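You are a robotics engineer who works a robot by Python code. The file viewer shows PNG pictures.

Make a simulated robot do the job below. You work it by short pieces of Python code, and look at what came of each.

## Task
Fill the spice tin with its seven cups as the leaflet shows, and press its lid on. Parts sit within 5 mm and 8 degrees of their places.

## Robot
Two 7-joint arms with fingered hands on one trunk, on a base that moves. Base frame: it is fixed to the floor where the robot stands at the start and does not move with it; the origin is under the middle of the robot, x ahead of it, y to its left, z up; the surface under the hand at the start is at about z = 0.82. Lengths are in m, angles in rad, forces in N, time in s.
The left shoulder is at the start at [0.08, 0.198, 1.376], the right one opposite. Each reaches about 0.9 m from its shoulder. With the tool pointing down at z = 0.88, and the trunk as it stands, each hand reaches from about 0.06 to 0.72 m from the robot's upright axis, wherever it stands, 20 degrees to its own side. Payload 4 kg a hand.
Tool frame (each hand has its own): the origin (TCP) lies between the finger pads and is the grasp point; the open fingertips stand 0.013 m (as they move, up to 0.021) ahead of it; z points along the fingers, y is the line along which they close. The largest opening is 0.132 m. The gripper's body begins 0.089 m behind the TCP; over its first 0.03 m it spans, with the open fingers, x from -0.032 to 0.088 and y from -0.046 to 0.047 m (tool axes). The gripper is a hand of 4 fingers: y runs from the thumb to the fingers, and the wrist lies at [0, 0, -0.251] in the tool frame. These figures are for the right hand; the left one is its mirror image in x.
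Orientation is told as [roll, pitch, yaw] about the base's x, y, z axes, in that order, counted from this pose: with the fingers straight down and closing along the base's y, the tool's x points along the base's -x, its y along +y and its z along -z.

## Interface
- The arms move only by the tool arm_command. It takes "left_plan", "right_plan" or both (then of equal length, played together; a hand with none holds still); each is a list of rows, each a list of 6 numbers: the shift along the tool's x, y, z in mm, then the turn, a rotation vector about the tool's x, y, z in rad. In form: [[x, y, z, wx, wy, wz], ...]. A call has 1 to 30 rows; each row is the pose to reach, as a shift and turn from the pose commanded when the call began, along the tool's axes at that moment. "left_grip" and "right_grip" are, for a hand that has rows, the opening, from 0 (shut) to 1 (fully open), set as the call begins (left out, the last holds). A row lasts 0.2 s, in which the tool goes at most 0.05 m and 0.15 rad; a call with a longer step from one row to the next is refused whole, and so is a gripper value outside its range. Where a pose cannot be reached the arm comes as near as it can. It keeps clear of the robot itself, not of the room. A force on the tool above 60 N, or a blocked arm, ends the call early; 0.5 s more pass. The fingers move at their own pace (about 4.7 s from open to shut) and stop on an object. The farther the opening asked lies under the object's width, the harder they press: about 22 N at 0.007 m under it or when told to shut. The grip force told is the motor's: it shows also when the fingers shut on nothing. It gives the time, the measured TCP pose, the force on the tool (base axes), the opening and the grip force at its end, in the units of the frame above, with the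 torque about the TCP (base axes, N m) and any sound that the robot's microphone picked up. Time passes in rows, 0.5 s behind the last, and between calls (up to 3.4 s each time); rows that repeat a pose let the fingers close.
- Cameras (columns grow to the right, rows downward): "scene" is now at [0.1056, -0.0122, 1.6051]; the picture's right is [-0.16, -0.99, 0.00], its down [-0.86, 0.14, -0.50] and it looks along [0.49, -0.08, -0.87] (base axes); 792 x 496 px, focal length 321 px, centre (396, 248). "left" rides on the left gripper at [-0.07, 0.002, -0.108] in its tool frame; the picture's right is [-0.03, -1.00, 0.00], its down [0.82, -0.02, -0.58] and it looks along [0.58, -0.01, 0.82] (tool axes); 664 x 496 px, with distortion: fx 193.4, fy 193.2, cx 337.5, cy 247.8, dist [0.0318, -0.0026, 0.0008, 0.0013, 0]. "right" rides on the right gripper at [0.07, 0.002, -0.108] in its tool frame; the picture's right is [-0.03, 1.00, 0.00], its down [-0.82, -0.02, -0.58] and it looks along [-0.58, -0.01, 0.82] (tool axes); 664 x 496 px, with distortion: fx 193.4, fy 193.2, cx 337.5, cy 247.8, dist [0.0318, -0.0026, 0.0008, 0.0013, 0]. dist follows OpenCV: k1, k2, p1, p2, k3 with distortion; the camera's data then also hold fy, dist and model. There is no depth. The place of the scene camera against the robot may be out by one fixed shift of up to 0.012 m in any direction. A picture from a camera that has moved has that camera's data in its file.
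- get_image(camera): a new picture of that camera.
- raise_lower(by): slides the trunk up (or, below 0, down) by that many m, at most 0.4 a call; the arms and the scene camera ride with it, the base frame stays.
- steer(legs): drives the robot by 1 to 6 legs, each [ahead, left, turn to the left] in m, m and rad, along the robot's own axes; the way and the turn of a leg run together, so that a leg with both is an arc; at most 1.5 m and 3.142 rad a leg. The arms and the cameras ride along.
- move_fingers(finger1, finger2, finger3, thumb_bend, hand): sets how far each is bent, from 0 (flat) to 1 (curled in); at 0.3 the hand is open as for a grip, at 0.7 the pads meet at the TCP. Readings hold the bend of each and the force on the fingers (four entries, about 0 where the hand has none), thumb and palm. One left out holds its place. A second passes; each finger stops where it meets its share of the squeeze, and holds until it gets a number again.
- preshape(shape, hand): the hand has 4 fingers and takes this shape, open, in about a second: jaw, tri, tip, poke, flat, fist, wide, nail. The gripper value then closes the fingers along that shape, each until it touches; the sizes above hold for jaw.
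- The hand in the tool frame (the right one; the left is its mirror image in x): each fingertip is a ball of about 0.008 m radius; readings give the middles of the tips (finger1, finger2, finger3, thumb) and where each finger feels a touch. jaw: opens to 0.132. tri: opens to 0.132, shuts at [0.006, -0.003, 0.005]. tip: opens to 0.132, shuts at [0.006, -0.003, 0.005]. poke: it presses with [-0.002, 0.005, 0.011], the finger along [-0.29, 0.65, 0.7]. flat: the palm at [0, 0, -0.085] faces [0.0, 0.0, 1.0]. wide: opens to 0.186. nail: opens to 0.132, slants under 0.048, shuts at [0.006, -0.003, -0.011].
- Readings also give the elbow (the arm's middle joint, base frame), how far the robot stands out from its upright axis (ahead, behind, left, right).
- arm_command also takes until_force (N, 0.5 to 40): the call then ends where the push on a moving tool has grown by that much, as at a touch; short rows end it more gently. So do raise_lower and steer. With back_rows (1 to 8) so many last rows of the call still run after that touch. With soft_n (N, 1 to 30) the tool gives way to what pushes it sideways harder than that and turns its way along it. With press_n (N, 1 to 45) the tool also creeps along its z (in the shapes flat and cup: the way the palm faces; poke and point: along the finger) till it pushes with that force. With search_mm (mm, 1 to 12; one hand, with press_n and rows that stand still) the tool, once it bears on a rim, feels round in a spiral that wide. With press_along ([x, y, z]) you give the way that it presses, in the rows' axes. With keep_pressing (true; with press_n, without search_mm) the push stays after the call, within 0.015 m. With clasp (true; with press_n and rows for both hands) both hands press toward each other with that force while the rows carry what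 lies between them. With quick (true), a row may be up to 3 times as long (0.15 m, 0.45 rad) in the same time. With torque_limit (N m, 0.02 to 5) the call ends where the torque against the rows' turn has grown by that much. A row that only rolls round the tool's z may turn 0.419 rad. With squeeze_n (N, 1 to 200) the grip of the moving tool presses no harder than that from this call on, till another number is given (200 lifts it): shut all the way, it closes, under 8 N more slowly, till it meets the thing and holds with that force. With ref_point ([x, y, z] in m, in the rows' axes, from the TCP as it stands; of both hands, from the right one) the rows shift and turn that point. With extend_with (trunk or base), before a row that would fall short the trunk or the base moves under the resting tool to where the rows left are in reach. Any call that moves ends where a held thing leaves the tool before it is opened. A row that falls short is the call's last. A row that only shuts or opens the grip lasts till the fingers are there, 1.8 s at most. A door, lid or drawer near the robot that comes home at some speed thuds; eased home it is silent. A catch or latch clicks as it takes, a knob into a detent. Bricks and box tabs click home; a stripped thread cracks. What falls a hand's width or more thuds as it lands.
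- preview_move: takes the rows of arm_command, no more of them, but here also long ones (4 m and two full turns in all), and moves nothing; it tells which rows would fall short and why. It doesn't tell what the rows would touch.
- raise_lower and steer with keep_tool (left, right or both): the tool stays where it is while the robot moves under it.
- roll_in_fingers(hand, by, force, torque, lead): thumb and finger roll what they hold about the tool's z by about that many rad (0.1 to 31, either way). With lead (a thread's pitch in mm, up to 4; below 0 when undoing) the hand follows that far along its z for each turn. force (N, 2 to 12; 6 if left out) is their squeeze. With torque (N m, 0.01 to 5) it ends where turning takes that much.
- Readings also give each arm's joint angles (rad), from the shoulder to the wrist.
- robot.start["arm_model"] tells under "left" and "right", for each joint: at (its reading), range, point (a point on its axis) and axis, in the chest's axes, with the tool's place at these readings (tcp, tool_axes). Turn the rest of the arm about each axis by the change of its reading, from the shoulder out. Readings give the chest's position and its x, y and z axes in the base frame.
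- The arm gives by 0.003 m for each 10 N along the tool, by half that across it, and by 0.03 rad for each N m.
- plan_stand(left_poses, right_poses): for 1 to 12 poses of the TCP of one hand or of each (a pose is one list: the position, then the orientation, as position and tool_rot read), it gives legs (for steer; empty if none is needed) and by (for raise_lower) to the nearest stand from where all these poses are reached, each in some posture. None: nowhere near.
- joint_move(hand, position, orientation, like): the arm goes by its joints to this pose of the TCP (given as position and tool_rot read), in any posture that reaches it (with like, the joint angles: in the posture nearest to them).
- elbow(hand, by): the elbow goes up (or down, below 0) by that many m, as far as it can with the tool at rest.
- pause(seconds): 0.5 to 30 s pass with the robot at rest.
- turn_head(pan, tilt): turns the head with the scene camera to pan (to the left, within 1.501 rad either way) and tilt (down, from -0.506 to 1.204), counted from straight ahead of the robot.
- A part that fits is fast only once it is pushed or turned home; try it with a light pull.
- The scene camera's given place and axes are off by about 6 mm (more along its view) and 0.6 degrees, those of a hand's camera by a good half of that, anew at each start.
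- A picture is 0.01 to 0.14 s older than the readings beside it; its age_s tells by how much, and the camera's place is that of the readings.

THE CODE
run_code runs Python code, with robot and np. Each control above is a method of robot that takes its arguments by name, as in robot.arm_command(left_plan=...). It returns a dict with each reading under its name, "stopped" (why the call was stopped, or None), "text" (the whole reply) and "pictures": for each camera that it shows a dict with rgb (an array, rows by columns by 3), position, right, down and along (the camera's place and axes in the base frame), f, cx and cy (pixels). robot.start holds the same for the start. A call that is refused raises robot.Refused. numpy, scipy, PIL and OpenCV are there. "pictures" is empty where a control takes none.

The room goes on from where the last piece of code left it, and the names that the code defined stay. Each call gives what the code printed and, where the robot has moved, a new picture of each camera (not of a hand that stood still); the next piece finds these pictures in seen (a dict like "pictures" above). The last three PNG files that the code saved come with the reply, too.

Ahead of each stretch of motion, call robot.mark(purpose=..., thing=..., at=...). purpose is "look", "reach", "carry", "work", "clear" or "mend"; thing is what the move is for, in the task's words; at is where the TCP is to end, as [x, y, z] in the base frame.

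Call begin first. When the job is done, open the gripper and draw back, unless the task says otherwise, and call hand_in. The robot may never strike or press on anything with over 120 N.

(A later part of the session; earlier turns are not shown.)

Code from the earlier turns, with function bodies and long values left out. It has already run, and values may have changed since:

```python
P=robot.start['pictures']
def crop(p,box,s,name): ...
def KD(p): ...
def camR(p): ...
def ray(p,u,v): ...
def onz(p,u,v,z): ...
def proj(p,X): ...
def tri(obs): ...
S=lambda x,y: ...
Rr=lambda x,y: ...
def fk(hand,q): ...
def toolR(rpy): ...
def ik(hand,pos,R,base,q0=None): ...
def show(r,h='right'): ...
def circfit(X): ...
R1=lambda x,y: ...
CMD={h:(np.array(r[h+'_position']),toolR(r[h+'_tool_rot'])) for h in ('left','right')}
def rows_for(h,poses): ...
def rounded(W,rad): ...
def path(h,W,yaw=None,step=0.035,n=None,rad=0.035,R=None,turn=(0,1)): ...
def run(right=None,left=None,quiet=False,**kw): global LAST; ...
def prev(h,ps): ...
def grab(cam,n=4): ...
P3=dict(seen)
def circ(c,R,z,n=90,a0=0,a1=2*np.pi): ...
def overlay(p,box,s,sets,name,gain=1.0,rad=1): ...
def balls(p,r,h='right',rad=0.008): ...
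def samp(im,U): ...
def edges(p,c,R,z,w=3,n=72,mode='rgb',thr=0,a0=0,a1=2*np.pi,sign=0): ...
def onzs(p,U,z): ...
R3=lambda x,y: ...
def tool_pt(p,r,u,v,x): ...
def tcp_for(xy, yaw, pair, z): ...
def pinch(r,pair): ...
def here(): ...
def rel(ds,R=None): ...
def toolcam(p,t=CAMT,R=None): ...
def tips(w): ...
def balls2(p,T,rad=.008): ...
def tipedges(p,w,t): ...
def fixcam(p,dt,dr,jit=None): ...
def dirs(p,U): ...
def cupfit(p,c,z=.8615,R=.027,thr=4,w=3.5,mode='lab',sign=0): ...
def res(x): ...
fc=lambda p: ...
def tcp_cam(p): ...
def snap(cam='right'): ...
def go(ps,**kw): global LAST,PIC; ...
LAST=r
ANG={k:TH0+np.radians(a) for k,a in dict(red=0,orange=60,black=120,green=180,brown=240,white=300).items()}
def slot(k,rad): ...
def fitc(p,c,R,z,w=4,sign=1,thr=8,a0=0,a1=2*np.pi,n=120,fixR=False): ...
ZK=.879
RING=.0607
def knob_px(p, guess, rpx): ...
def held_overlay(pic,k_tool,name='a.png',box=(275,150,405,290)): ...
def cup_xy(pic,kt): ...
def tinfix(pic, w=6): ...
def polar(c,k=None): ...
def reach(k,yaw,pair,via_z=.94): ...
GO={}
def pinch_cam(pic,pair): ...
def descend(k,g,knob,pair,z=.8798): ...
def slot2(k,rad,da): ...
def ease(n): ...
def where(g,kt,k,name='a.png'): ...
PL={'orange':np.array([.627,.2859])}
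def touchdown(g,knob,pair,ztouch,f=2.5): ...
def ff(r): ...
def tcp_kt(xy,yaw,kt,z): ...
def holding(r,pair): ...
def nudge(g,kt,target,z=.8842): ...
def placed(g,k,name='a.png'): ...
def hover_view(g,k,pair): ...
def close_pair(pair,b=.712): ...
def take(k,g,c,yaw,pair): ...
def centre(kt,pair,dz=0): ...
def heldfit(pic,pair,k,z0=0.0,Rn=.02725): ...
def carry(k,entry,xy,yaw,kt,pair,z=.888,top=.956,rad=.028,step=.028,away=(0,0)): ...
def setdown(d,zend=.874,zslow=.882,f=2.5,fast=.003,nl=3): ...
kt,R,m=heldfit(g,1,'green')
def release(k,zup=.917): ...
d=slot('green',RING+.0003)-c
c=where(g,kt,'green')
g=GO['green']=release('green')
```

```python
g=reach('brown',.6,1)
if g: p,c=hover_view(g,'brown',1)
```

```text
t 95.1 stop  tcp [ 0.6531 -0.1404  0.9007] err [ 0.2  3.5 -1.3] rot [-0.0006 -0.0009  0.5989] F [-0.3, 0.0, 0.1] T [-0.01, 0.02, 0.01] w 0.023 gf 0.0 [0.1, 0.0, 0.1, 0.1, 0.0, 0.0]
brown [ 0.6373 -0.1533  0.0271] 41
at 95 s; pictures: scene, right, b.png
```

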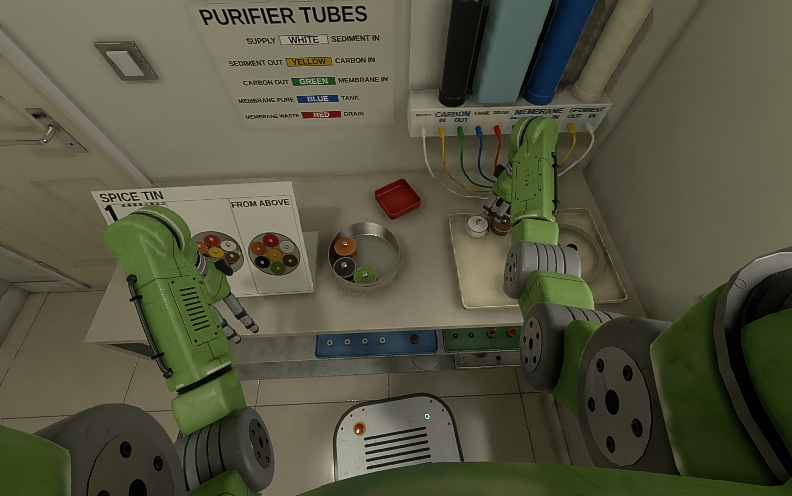

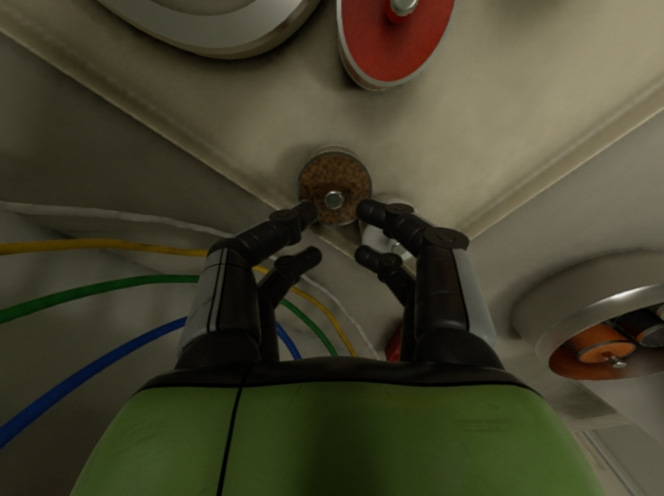

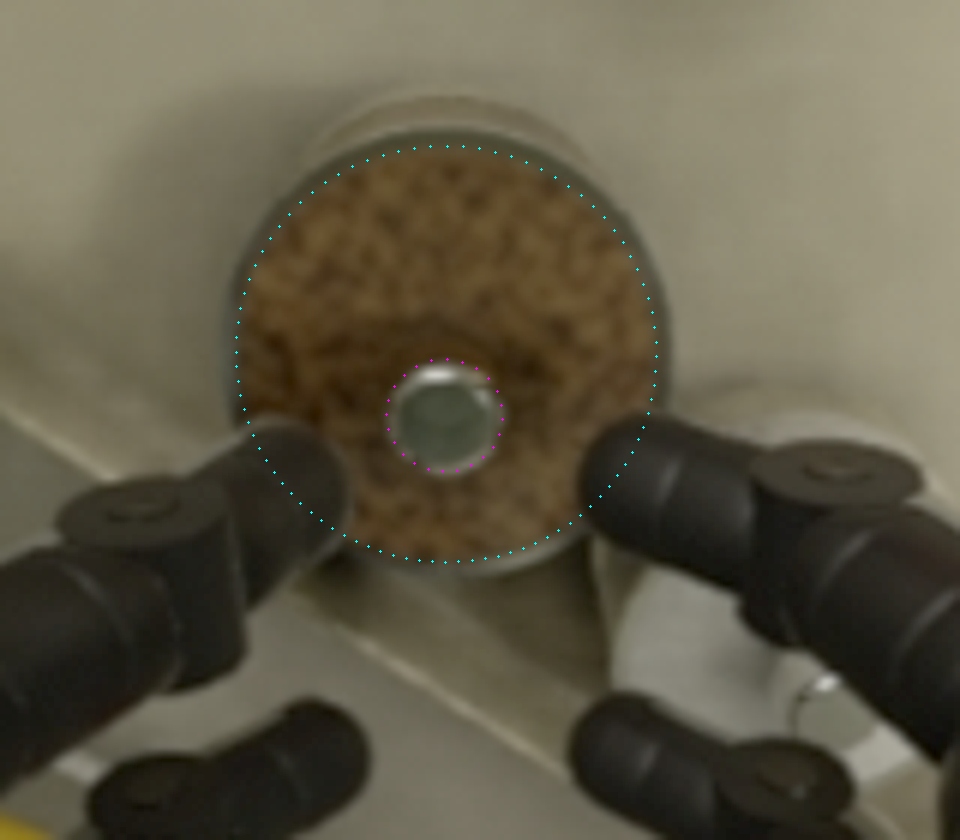

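```python
def hbox(pair): return (275,130,405,270) if pair>0 else (275,160,405,300)
def lock(pair):
    r=robot.move_fingers(hand='right',**(dict(finger2=.65,finger3=.65) if pair>0 else dict(finger1=.63,thumb_bend=.63)));ff(r);return r
def take(k,g,c,yaw,pair,z=.8797):
    robot.mark(purpose='reach',thing=k+' cup',at=tcp_for(c,yaw,pair,z).tolist())
    d=np.array(c[:2])-pinch_cam(g,pair)[:2];dz=z-tcp_cam(g)[0][2];print('corr',d,dz)
    r=go(rel([np.r_[d*a,dz*b] for a,b in ((.7,.22),(1,.55),(1,.85),(1,1))]))
    g=grab('right',3);zz=tcp_cam(g)[0][2];kt,R,m=heldfit(g,pair,k,z0=zz-ZK);print('before',kt,R,m)
    if r['stopped'] or abs(kt[0]-pair*.018)>.003 or abs(kt[1])>.003 or m<25 or max(r['right_finger forces'])>.4:
        held_overlay(g,kt,box=hbox(pair));return None
    d=CMD['right'][1]@np.array([kt[0]-pair*.018,kt[1],0]);d[2]=np.clip(.8793-zz,-.002,.001)
    r=go(rel([d*.9]*3),right_grip=.055);ff(r)
    r=lock(pair);g=grab('right',3);kt,R,m=heldfit(g,pair,k);print('held',kt,R,m)
    held_overlay(g,kt,box=hbox(pair));return kt
kt=take('brown',g,c,.6,1)
```

```text
corr [-0.0009 -0.0028] -0.020962333937782573
t 96.3 stop  tcp [ 0.6513 -0.1449  0.8809] err [-0.6  1.7 -0.1] rot [0.001  0.     0.5977] F [0.5, -0.1, -0.1] T [0.0, -0.02, 0.0] w 0.023 gf 0.2 [0.0, 0.0, 0.1, 0.0, 0.0, 0.0]
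before [0.0177 0.0004 0.0019] 0.02693865090421619 25
t 97.4 stop  tcp [ 0.6524 -0.1447  0.8801] err [0.5 1.5 0.5] rot [-0.0011 -0.0015  0.5974] F [-0.3, 0.4, 0.1] T [0.0, -0.01, 0.01] w 0.0098 gf 11.5 [10.5, 0.0, 0.0, 0.1, 10.7, 0.0]
  + left_mean force [0.07, 0.22, -0.19]
  + right_mean force [0.03, 0.42, 0.04]
  + right_touch [[0.0178, 0.0069, 0.0048], None, None, [0.0193, -0.006, 0.0054]]
97.4 w 0.0098 gf 11.5 [0.67, 0.72, 0.72, 0.67] [10.5, 0.0, 0.0, 0.1, 10.7] F [0.03, 0.42, 0.04] [[0.0179, 0.0126, 0.0045], [-0.0187, 0.006, 0.002], [-0.0179, -0.0061, 0.0019], [0.0175, -0.012, 0.0052]] [[0.0178, 0.0069, 0.0048], [0.0193, -0.006, 0.0054]]
98.3 w 0.0091 gf 10.0 [0.67, 0.65, 0.65, 0.67] [9.7, 0.1, 0.0, 0.1, 9.7] F [0.13, 0.1, -0.24] [[0.0179, 0.0126, 0.0045], [-0.0173, 0.0155, 0.0046], [-0.0178, -0.0161, 0.0046], [0.0182, -0.0118, 0.0049]] [[0.0186, 0.007, 0.0044], [0.0193, -0.0061, 0.0045]]
held [0.0191 0.0009 0.    ] 0.027040172248409124 20
at 98 s; pictures: scene, right, a.png
```

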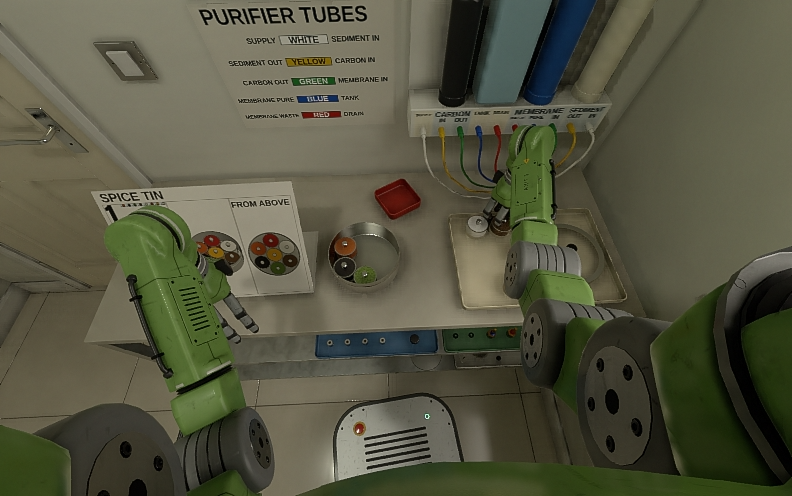

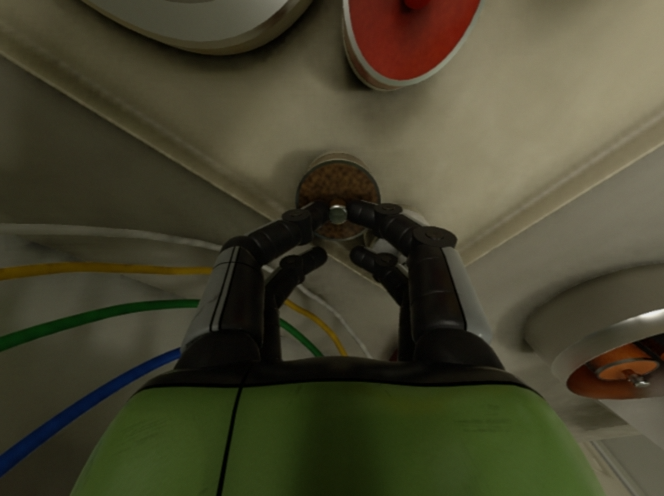

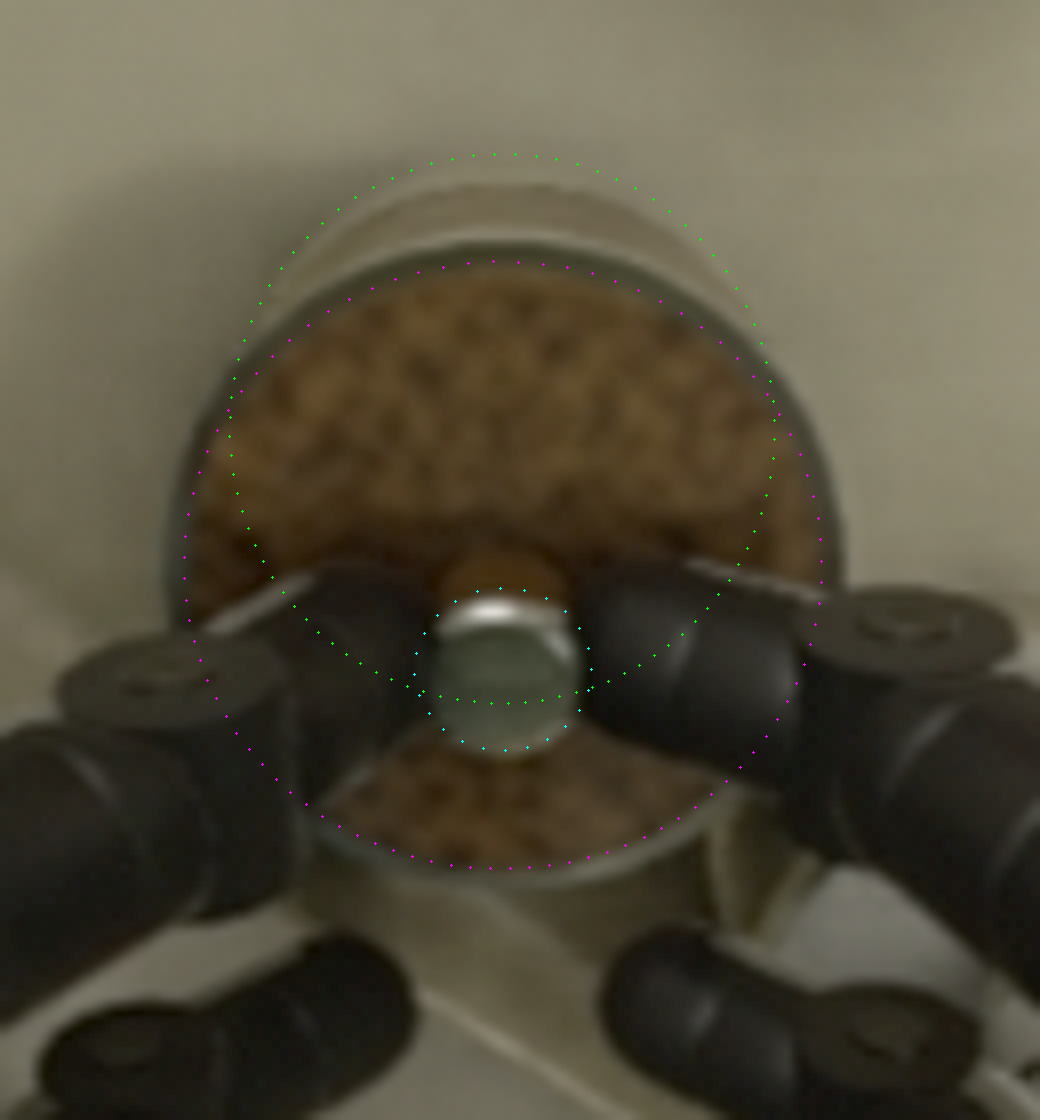

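```python
kt=np.array([.0185,.0008,.0008])
g=carry('brown',slot2('brown',.048,12),slot2('brown',.056,4),.6,kt,1,top=.958)
if g: c=where(g,kt,'brown')
```

```text
t 104.2 stop  tcp [0.5797 0.2005 0.8868] err [-1.  -0.7 -1.2] rot [-0.0006  0.0009  0.5995] F [-0.2, 0.0, 0.2] T [-0.01, -0.01, -0.01] w 0.0091 gf 9.9 [9.7, 0.0, 0.0, 0.1, 9.6, 0.1]
  + right_touch [[0.0179, 0.008, 0.0048], None, None, [0.0185, -0.006, 0.0051]]
104.2 w 0.0091 gf 9.9 [0.67, 0.65, 0.65, 0.67] [9.7, 0.0, 0.0, 0.1, 9.6] F None [[0.0179, 0.0126, 0.0045], [-0.0173, 0.0155, 0.0046], [-0.0178, -0.0161, 0.0046], [0.0182, -0.0118, 0.0049]] [[0.0179, 0.008, 0.0048], [0.0185, -0.006, 0.0051]]
tinfix [0.0015 0.0001 0.0002] 109 cup [0.5654 0.1908] r 56.3 mm, ang 4.7 deg tcpz 0.8870424796040508
at 104 s; pictures: scene, right, a.png
```

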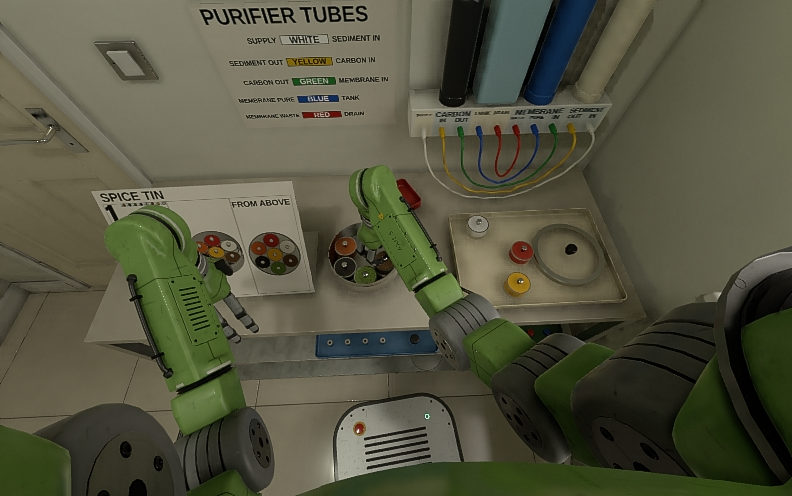

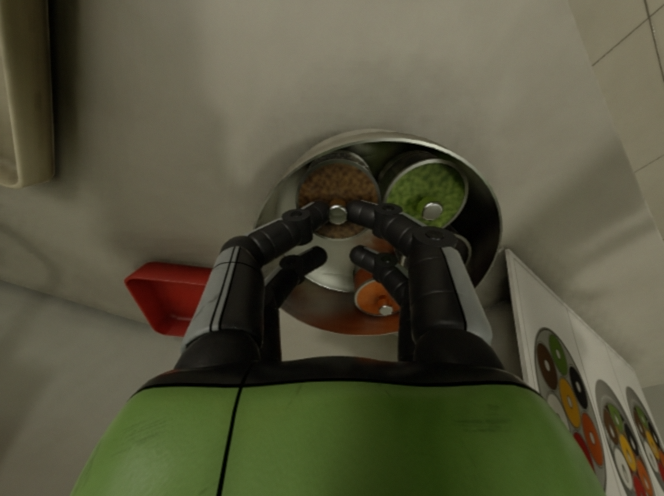

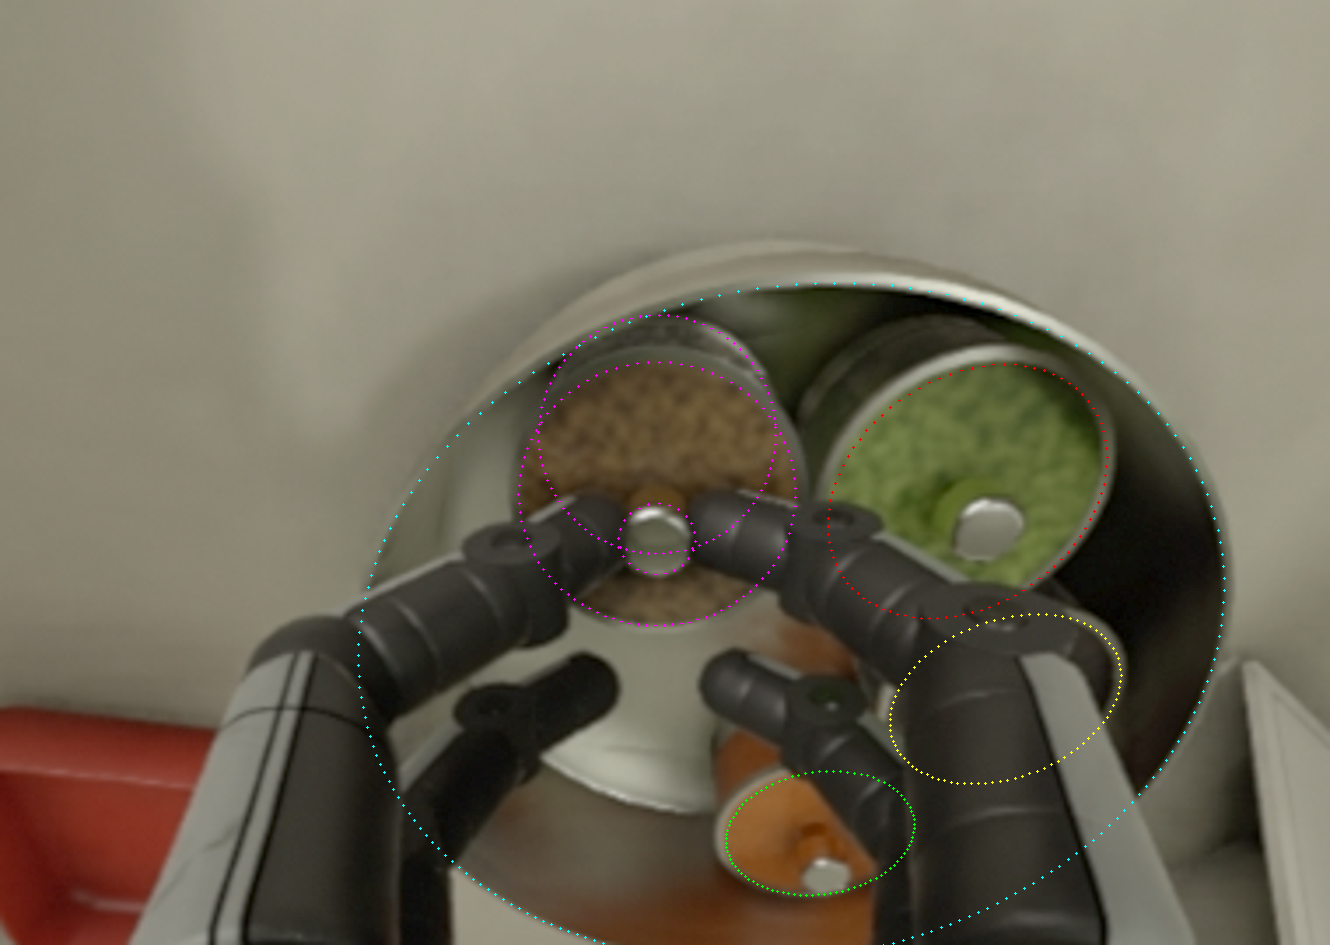

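```python
r=setdown(slot2('brown',RING-.0002,-.4)-c);g=grab('right',3);c=where(g,kt,'brown')
```

```text
(resync) t 106.6 stop stopped in row 9 (right hand): the force on the tool changed tcp [0.5738 0.2025 0.8788] err [-0.3  2.1  4.1] rot [-0.0003 -0.0007  0.5995] F [-0.4, 0.3, -0.4] T [0.01, -0.01, 0.0] w 0.009 gf 10.4 [10.0, 0.1, 0.1, 0.0, 10.0, 0.1]
  + right_touch [[0.0182, 0.0065, 0.0052], None, None, [0.019, -0.0054, 0.0056]]
tinfix [ 0.0007 -0.0017 -0.0007] 97 cup [0.5588 0.191 ] r 59.7 mm, ang -0.9 deg tcpz 0.8781717853404939
at 107 s; pictures: scene, right, a.png
```

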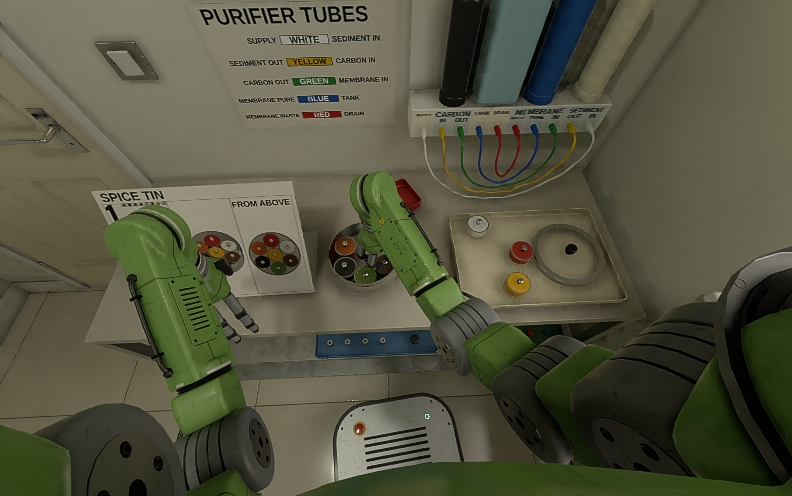

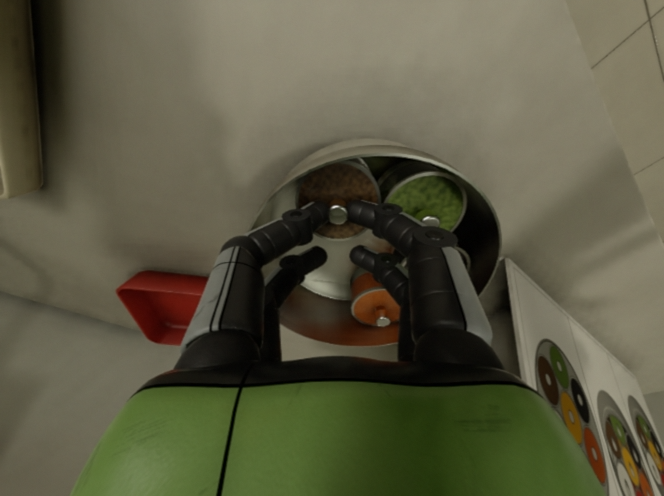

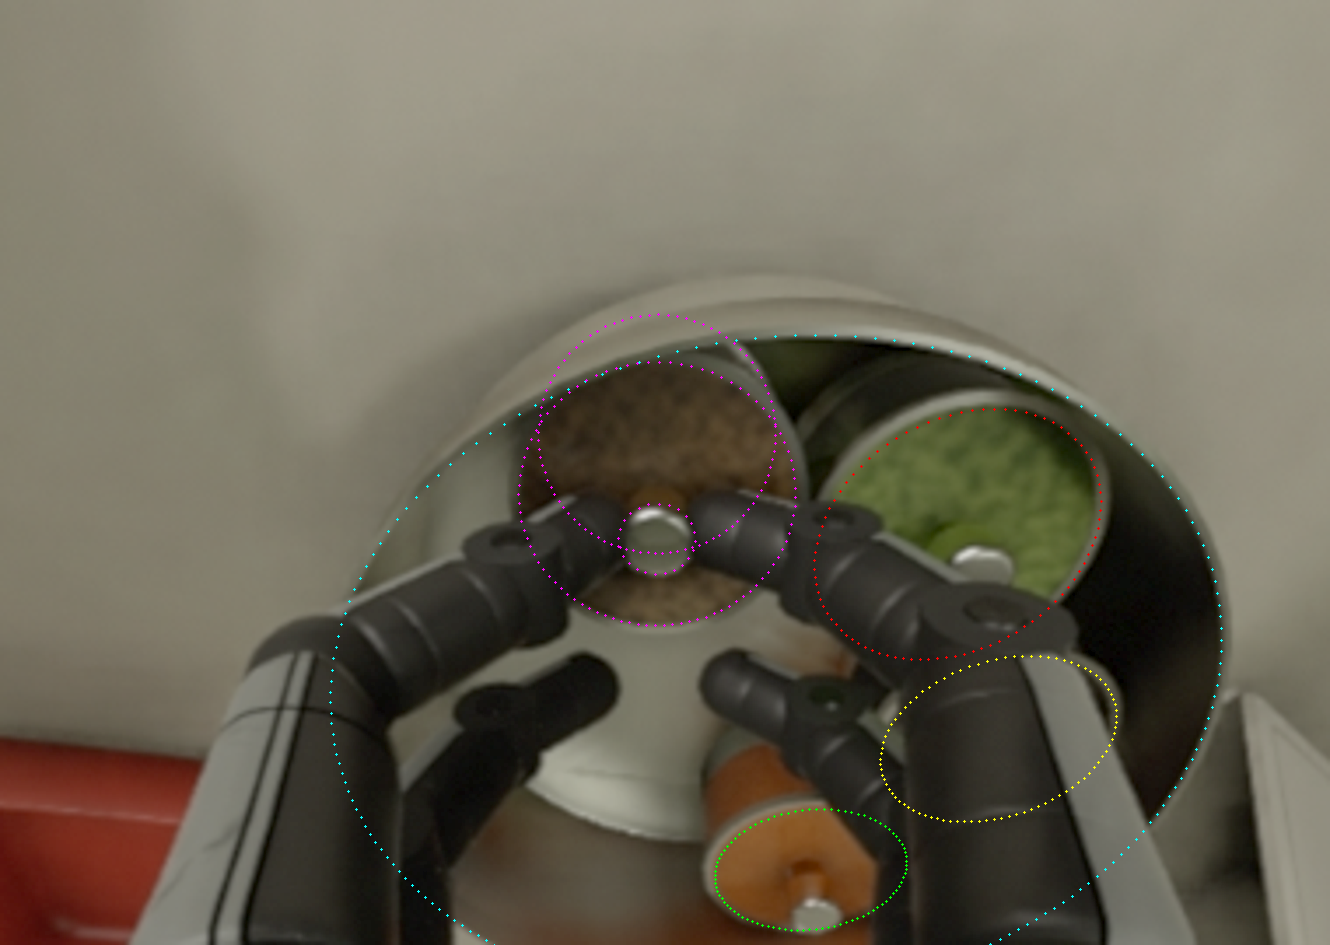

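```python
d=slot2('brown',RING,-.6)-c
r=go(rel([np.r_[d,0]]));PL['brown']=c+d
g=GO['brown']=release('brown');q=placed(g,'brown')
if max(LAST['right_finger forces'])<.4:
    g=reach('white',-.8,-1)
    if g: p,c=hover_view(g,'white',-1)
```

```text
t 107.0 stop  tcp [0.5734 0.2011 0.8792] err [-0.  -0.3  0.4] rot [-0.0007 -0.0007  0.5995] F [0.2, 0.1, -0.9] T [-0.03, 0.04, 0.0] w 0.0091 gf 10.0 [9.9, 0.0, 0.0, 0.0, 9.8, 0.0]
  + right_touch [[0.0187, 0.0074, 0.0047], None, None, [0.0183, -0.0057, 0.0049]]
t 109.6 stop  tcp [0.5731 0.2002 0.9158] err [-0.4 -1.2 -1.2] rot [-0.0024 -0.0017  0.598 ] F [0.0, -0.3, -0.8] T [-0.01, 0.02, -0.01] w 0.0249 gf 0.0 [0.0, 0.0, 0.1, 0.0, 0.0, 0.0]
tinfix [ 0.0008 -0.0002 -0.0009] 98
orange [0.6282 0.2869 0.0266] 34 r 58.7 mm, ang -1.6 deg | was r 60.3 mm, ang -1.1 deg
black [0.5651 0.2928 0.0266] 15 r 60.3 mm, ang 2.7 deg | was r 61.5 mm, ang 1.8 deg
green [0.5328 0.244  0.0271] 33 r 60.9 mm, ang 0.5 deg | was r 60.8 mm, ang -0.8 deg
brown [0.5575 0.1897 0.0268] 33 r 61.6 mm, ang -1.2 deg | was r 60.7 mm, ang -0.6 deg
t 113.4 stop  tcp [ 0.6306 -0.075   0.9005] err [-0.9 -2.7 -1.5] rot [-0.0019 -0.0002 -0.7988] F [0.7, 0.3, 0.1] T [-0.04, 0.03, -0.01] w 0.0249 gf 0.0 [0.0, 0.0, 0.0, 0.0, 0.1, 0.0]
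white [ 0.6439 -0.0847  0.0272] 49
at 113 s; pictures: scene, right, a.png, b.png
```

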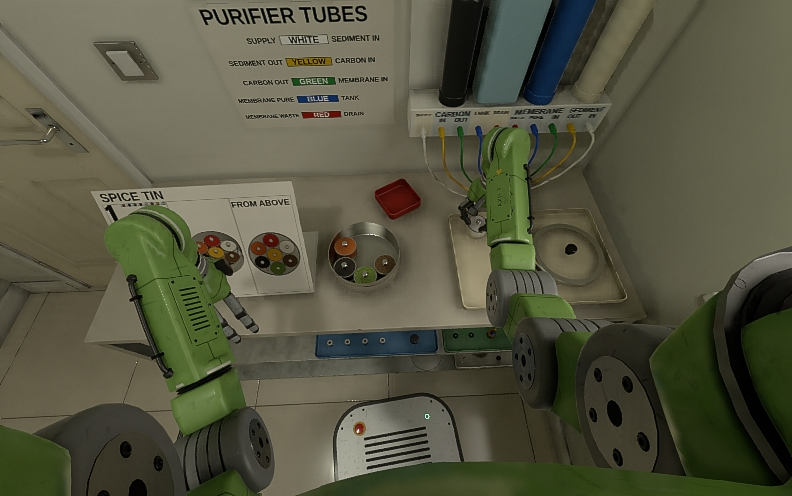

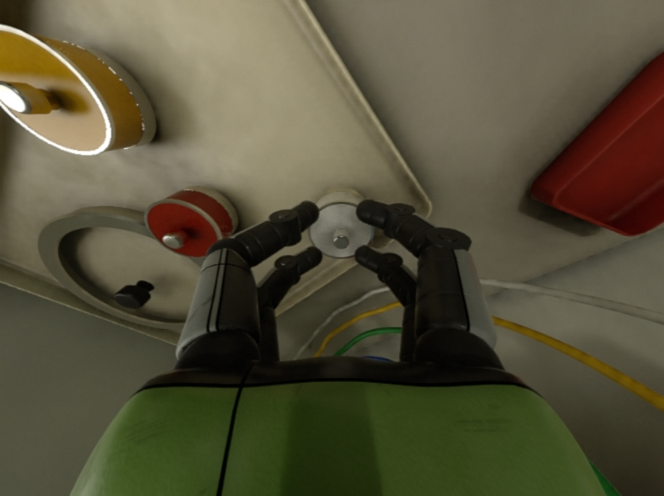

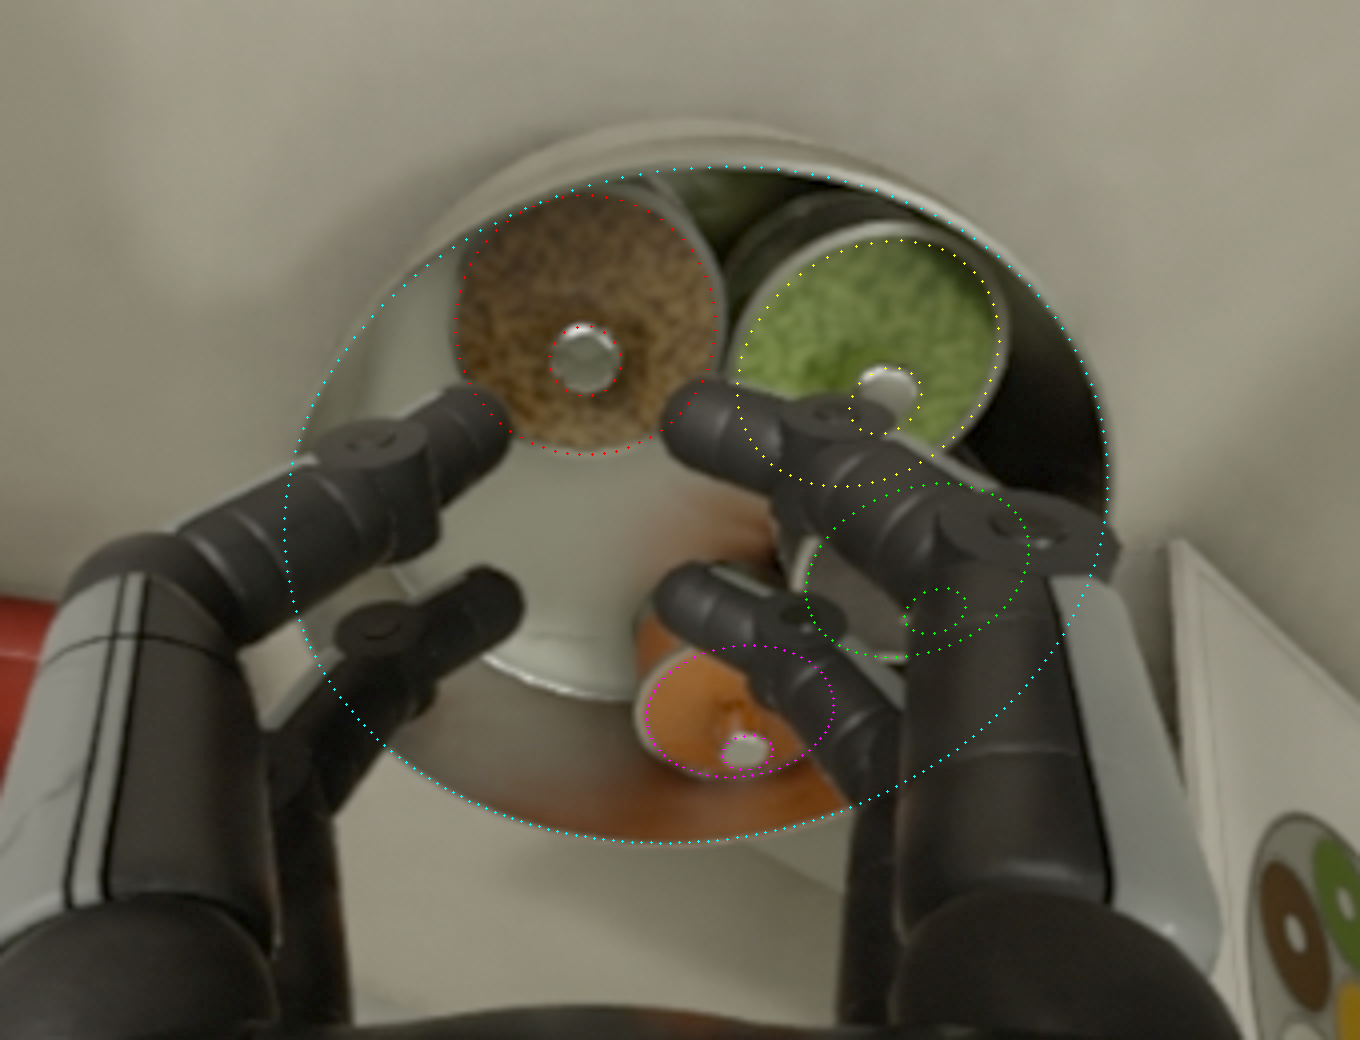

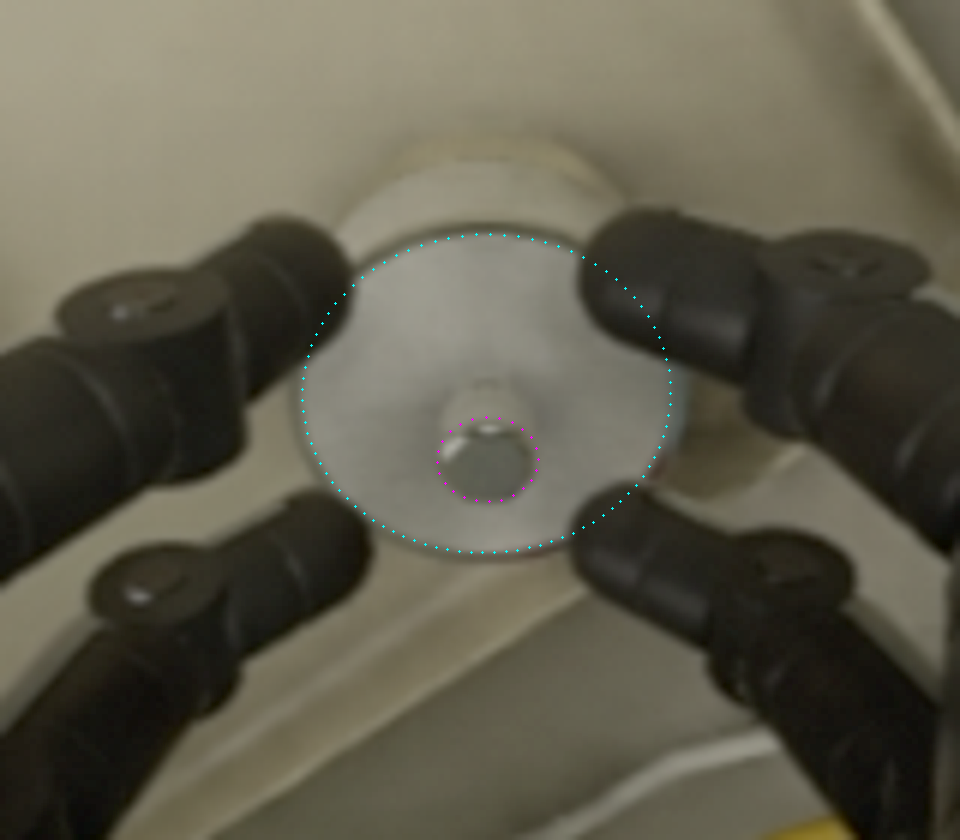

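```python
PL['brown']=np.array([.5579,.1900]);PL['green']=np.array([.5329,.2448]);PL['orange']=np.array([.6286,.2882])
kt=take('white',g,c,-.8,-1)
```

```text
corr [0.0008 0.0032] -0.020818212465230745
t 114.5 stop  tcp [ 0.6321 -0.0706  0.8795] err [-0.1 -1.4 -1.7] rot [-0.0039  0.0005 -0.8001] F [-0.5, 0.3, 0.2] T [-0.01, -0.01, -0.01] w 0.0249 gf 0.1 [0.1, 0.1, 0.0, 0.1, 0.1, 0.0]
before [-0.0181 -0.0019  0.0005] 0.027311984969928427 55
t 115.6 stop  tcp [ 0.6312 -0.0724  0.8796] err [ 0.1 -2.1 -1.4] rot [-0.0027 -0.0012 -0.7988] F [-1.4, -0.5, -0.3] T [0.03, -0.03, -0.02] w 0.0098 gf 10.1 [0.0, 4.4, 4.5, 0.0, 0.0, 0.0]
  + left_mean force [0.61, 0.3, -0.2]
  + right_mean force [-0.25, -0.15, 0.17]
  + right_touch [None, [-0.0182, 0.0065, 0.0044], [-0.0179, -0.0073, 0.0054], None]
115.6 w 0.0098 gf 10.1 [0.7, 0.67, 0.67, 0.68] [0.0, 4.4, 4.5, 0.0, 0.0] F [-0.25, -0.15, 0.17] [[0.0182, 0.0108, 0.0035], [-0.0182, 0.0132, 0.005], [-0.0178, -0.0126, 0.0047], [0.0183, -0.0105, 0.0037]] [[-0.0182, 0.0065, 0.0044], [-0.0179, -0.0073, 0.0054]]
116.5 w 0.024 gf 8.5 [0.63, 0.68, 0.68, 0.63] [0.0, 8.5, 8.6, 0.0, 0.1] F [0.0, -0.23, -0.04] [[0.0177, 0.0193, 0.0052], [-0.018, 0.0121, 0.005], [-0.018, -0.0119, 0.0041], [0.0183, -0.0199, 0.005]] [[-0.0183, 0.0067, 0.0051], [-0.0179, -0.007, 0.0049]]
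held [-0.0178  0.0005  0.    ] 0.027276675891332813 52
at 117 s; pictures: scene, right, a.png
```

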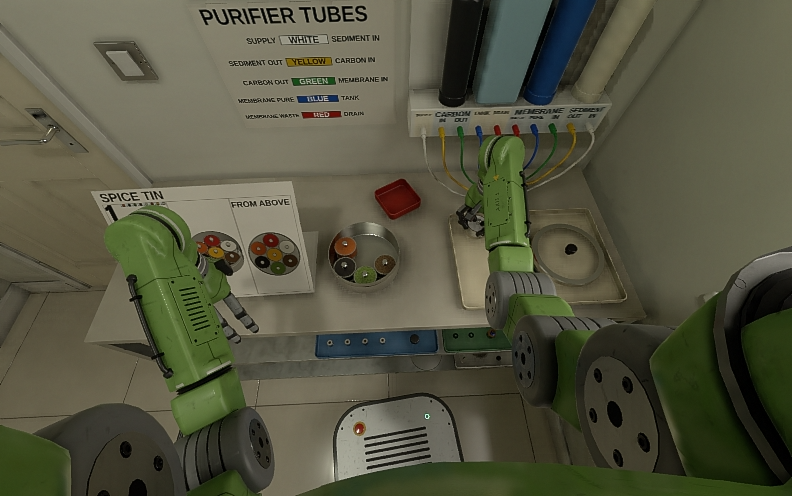

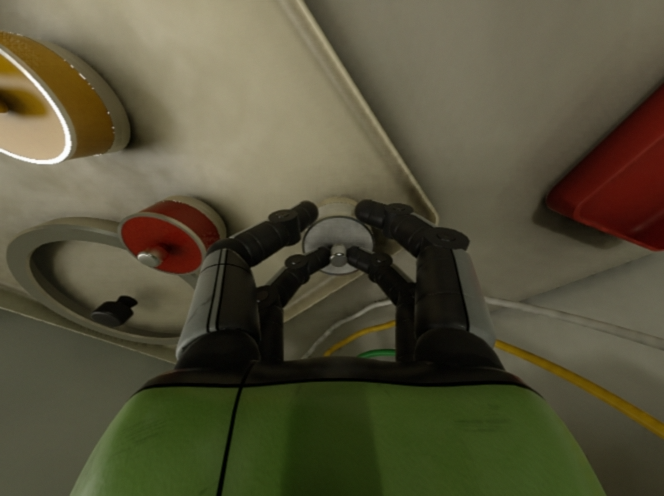

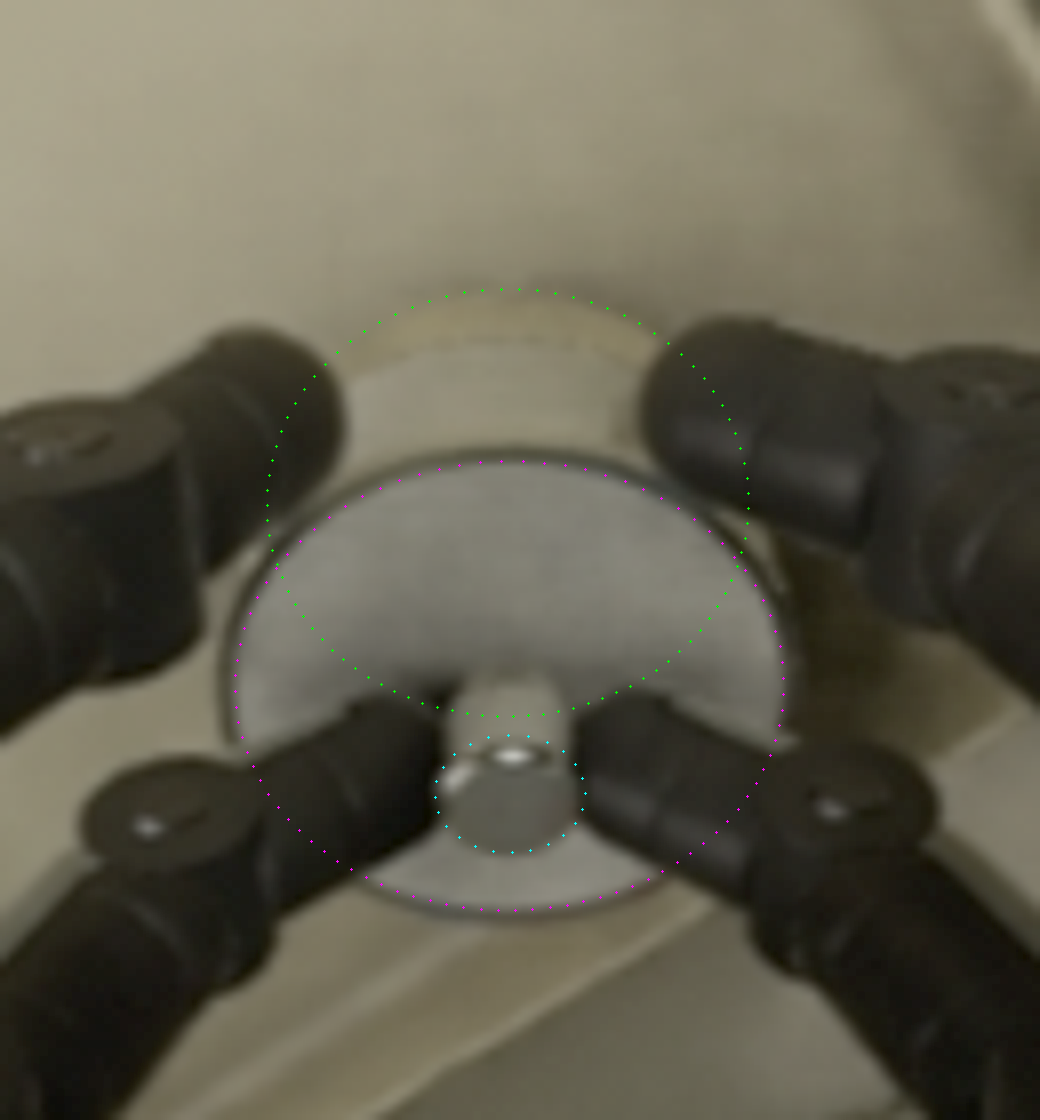

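```python
g=carry('white',slot2('white',.050,14),slot2('white',.056,4),-.8,kt,-1,top=.956)
if g:
    k2,R,m=heldfit(g,-1,'white');print(k2,R,m);c=where(g,kt,'white')
```

```text
t 121.5 stop  tcp [0.6097 0.2021 0.8887] err [ 1.5 -1.1  0.7] rot [ 0.0015  0.0006 -0.8   ] F [-0.1, -1.0, 0.0] T [0.02, 0.0, -0.01] w 0.024 gf 8.7 [0.0, 8.8, 8.7, 0.1, 0.0, 0.0]
  + right_touch [None, [-0.0182, 0.0066, 0.0049], [-0.0182, -0.0064, 0.005], None]
121.5 w 0.024 gf 8.7 [0.63, 0.68, 0.68, 0.63] [0.0, 8.8, 8.7, 0.1, 0.0] F None [[0.0177, 0.0193, 0.0052], [-0.018, 0.0121, 0.005], [-0.018, -0.0119, 0.0041], [0.0183, -0.0199, 0.005]] [[-0.0182, 0.0066, 0.0049], [-0.0182, -0.0064, 0.005]]
[-0.018   0.0004  0.    ] 0.027465304872136945 54
tinfix [ 0.     -0.0007 -0.0018] 80 cup [0.6225 0.1891] r 58.3 mm, ang 4.4 deg tcpz 0.8868124697814911
at 122 s; pictures: scene, right, a.png
```

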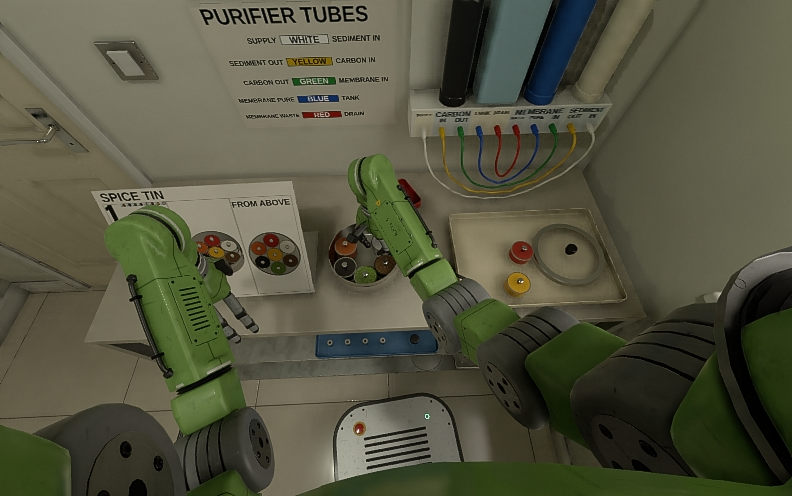

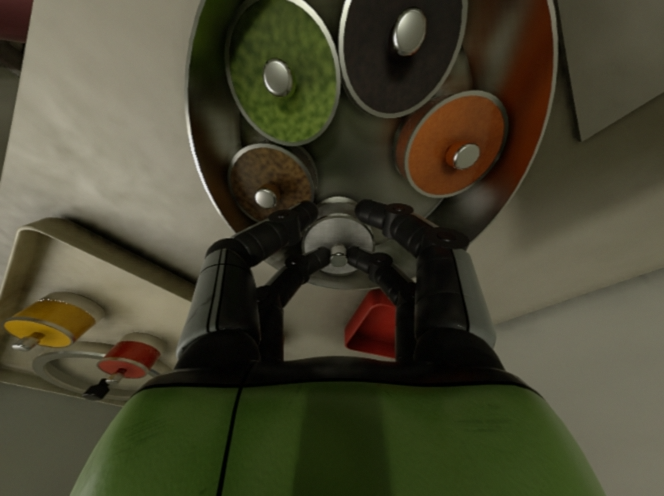

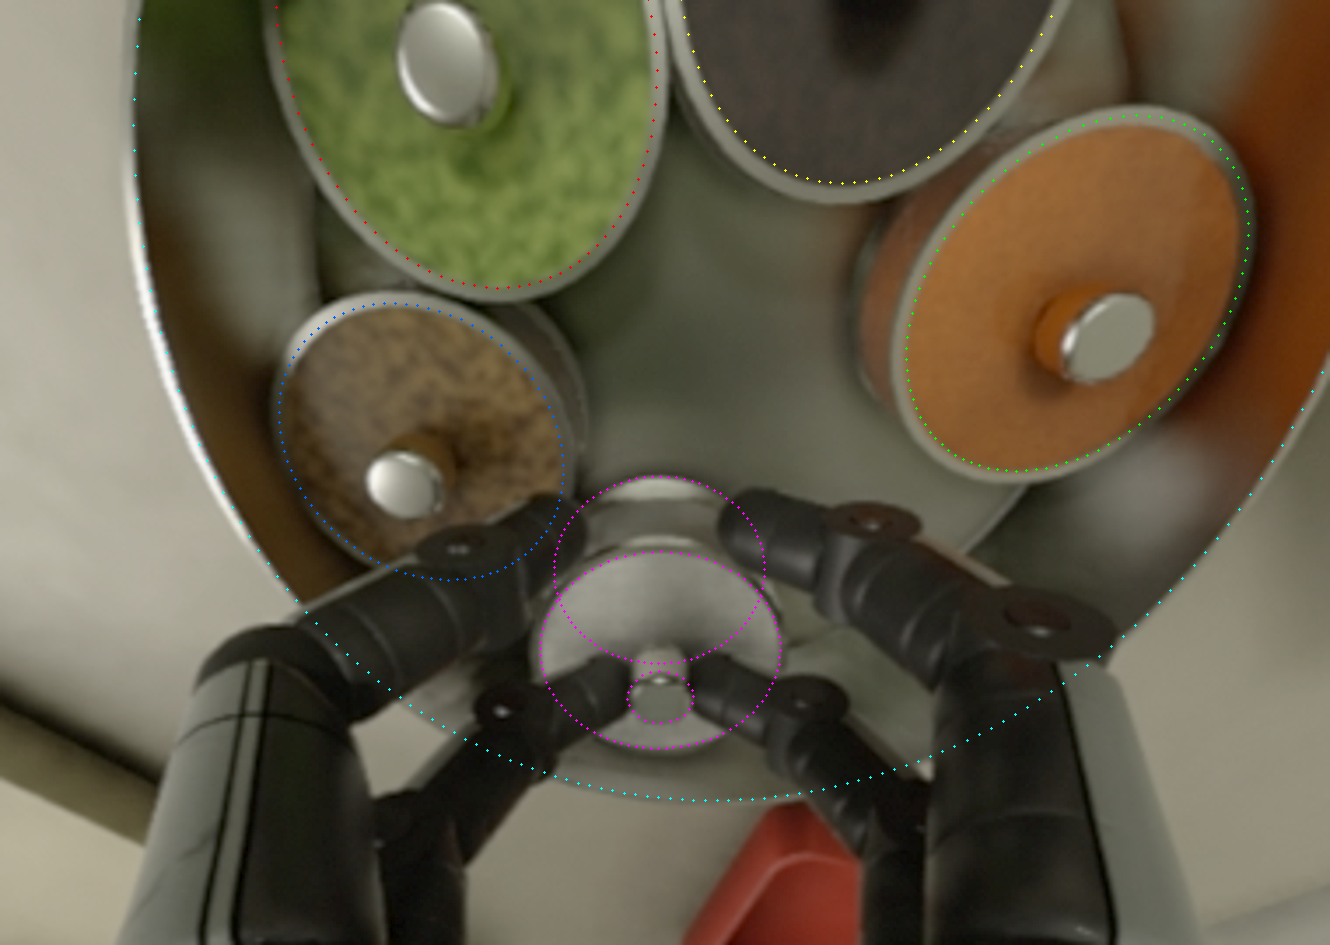

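```python
r=setdown(slot2('white',RING,-1.6)-c);g=grab('right',3);c=where(g,kt,'white');q=placed(g,'white','b.png')
```

```text
(resync) t 123.7 stop stopped in row 8 (right hand): the force on the tool changed tcp [0.6037 0.1961 0.8789] err [-0.  -2.1  6.4] rot [ 0.0016  0.001  -0.7997] F [-0.2, 0.3, -0.8] T [0.01, -0.01, 0.02] w 0.0243 gf 8.7 [0.0, 8.8, 8.7, 0.0, 0.1, 0.0]
  + right_touch [None, [-0.0179, 0.0067, 0.0049], [-0.0176, -0.0065, 0.0056], None]
tinfix [ 0.0009 -0.0002 -0.0006] 78 cup [0.6174 0.1836] r 60.9 mm, ang -2.3 deg tcpz 0.8782948146632034
tinfix [ 0.0009 -0.0002 -0.0006] 78
orange [0.6284 0.2873 0.0269] 72 r 59.1 mm, ang -1.6 deg | was r 59.9 mm, ang -1.2 deg
black [0.5656 0.2933 0.0269] 43 r 60.5 mm, ang 2.0 deg | was r 61.5 mm, ang 1.8 deg
green [0.533  0.2442 0.0268] 51 r 60.7 mm, ang 0.2 deg | was r 60.8 mm, ang -0.3 deg
brown [0.5582 0.1904 0.0268] 22 r 60.5 mm, ang -1.0 deg | was r 61.1 mm, ang -1.1 deg
at 124 s; pictures: scene, right, a.png, b.png
```

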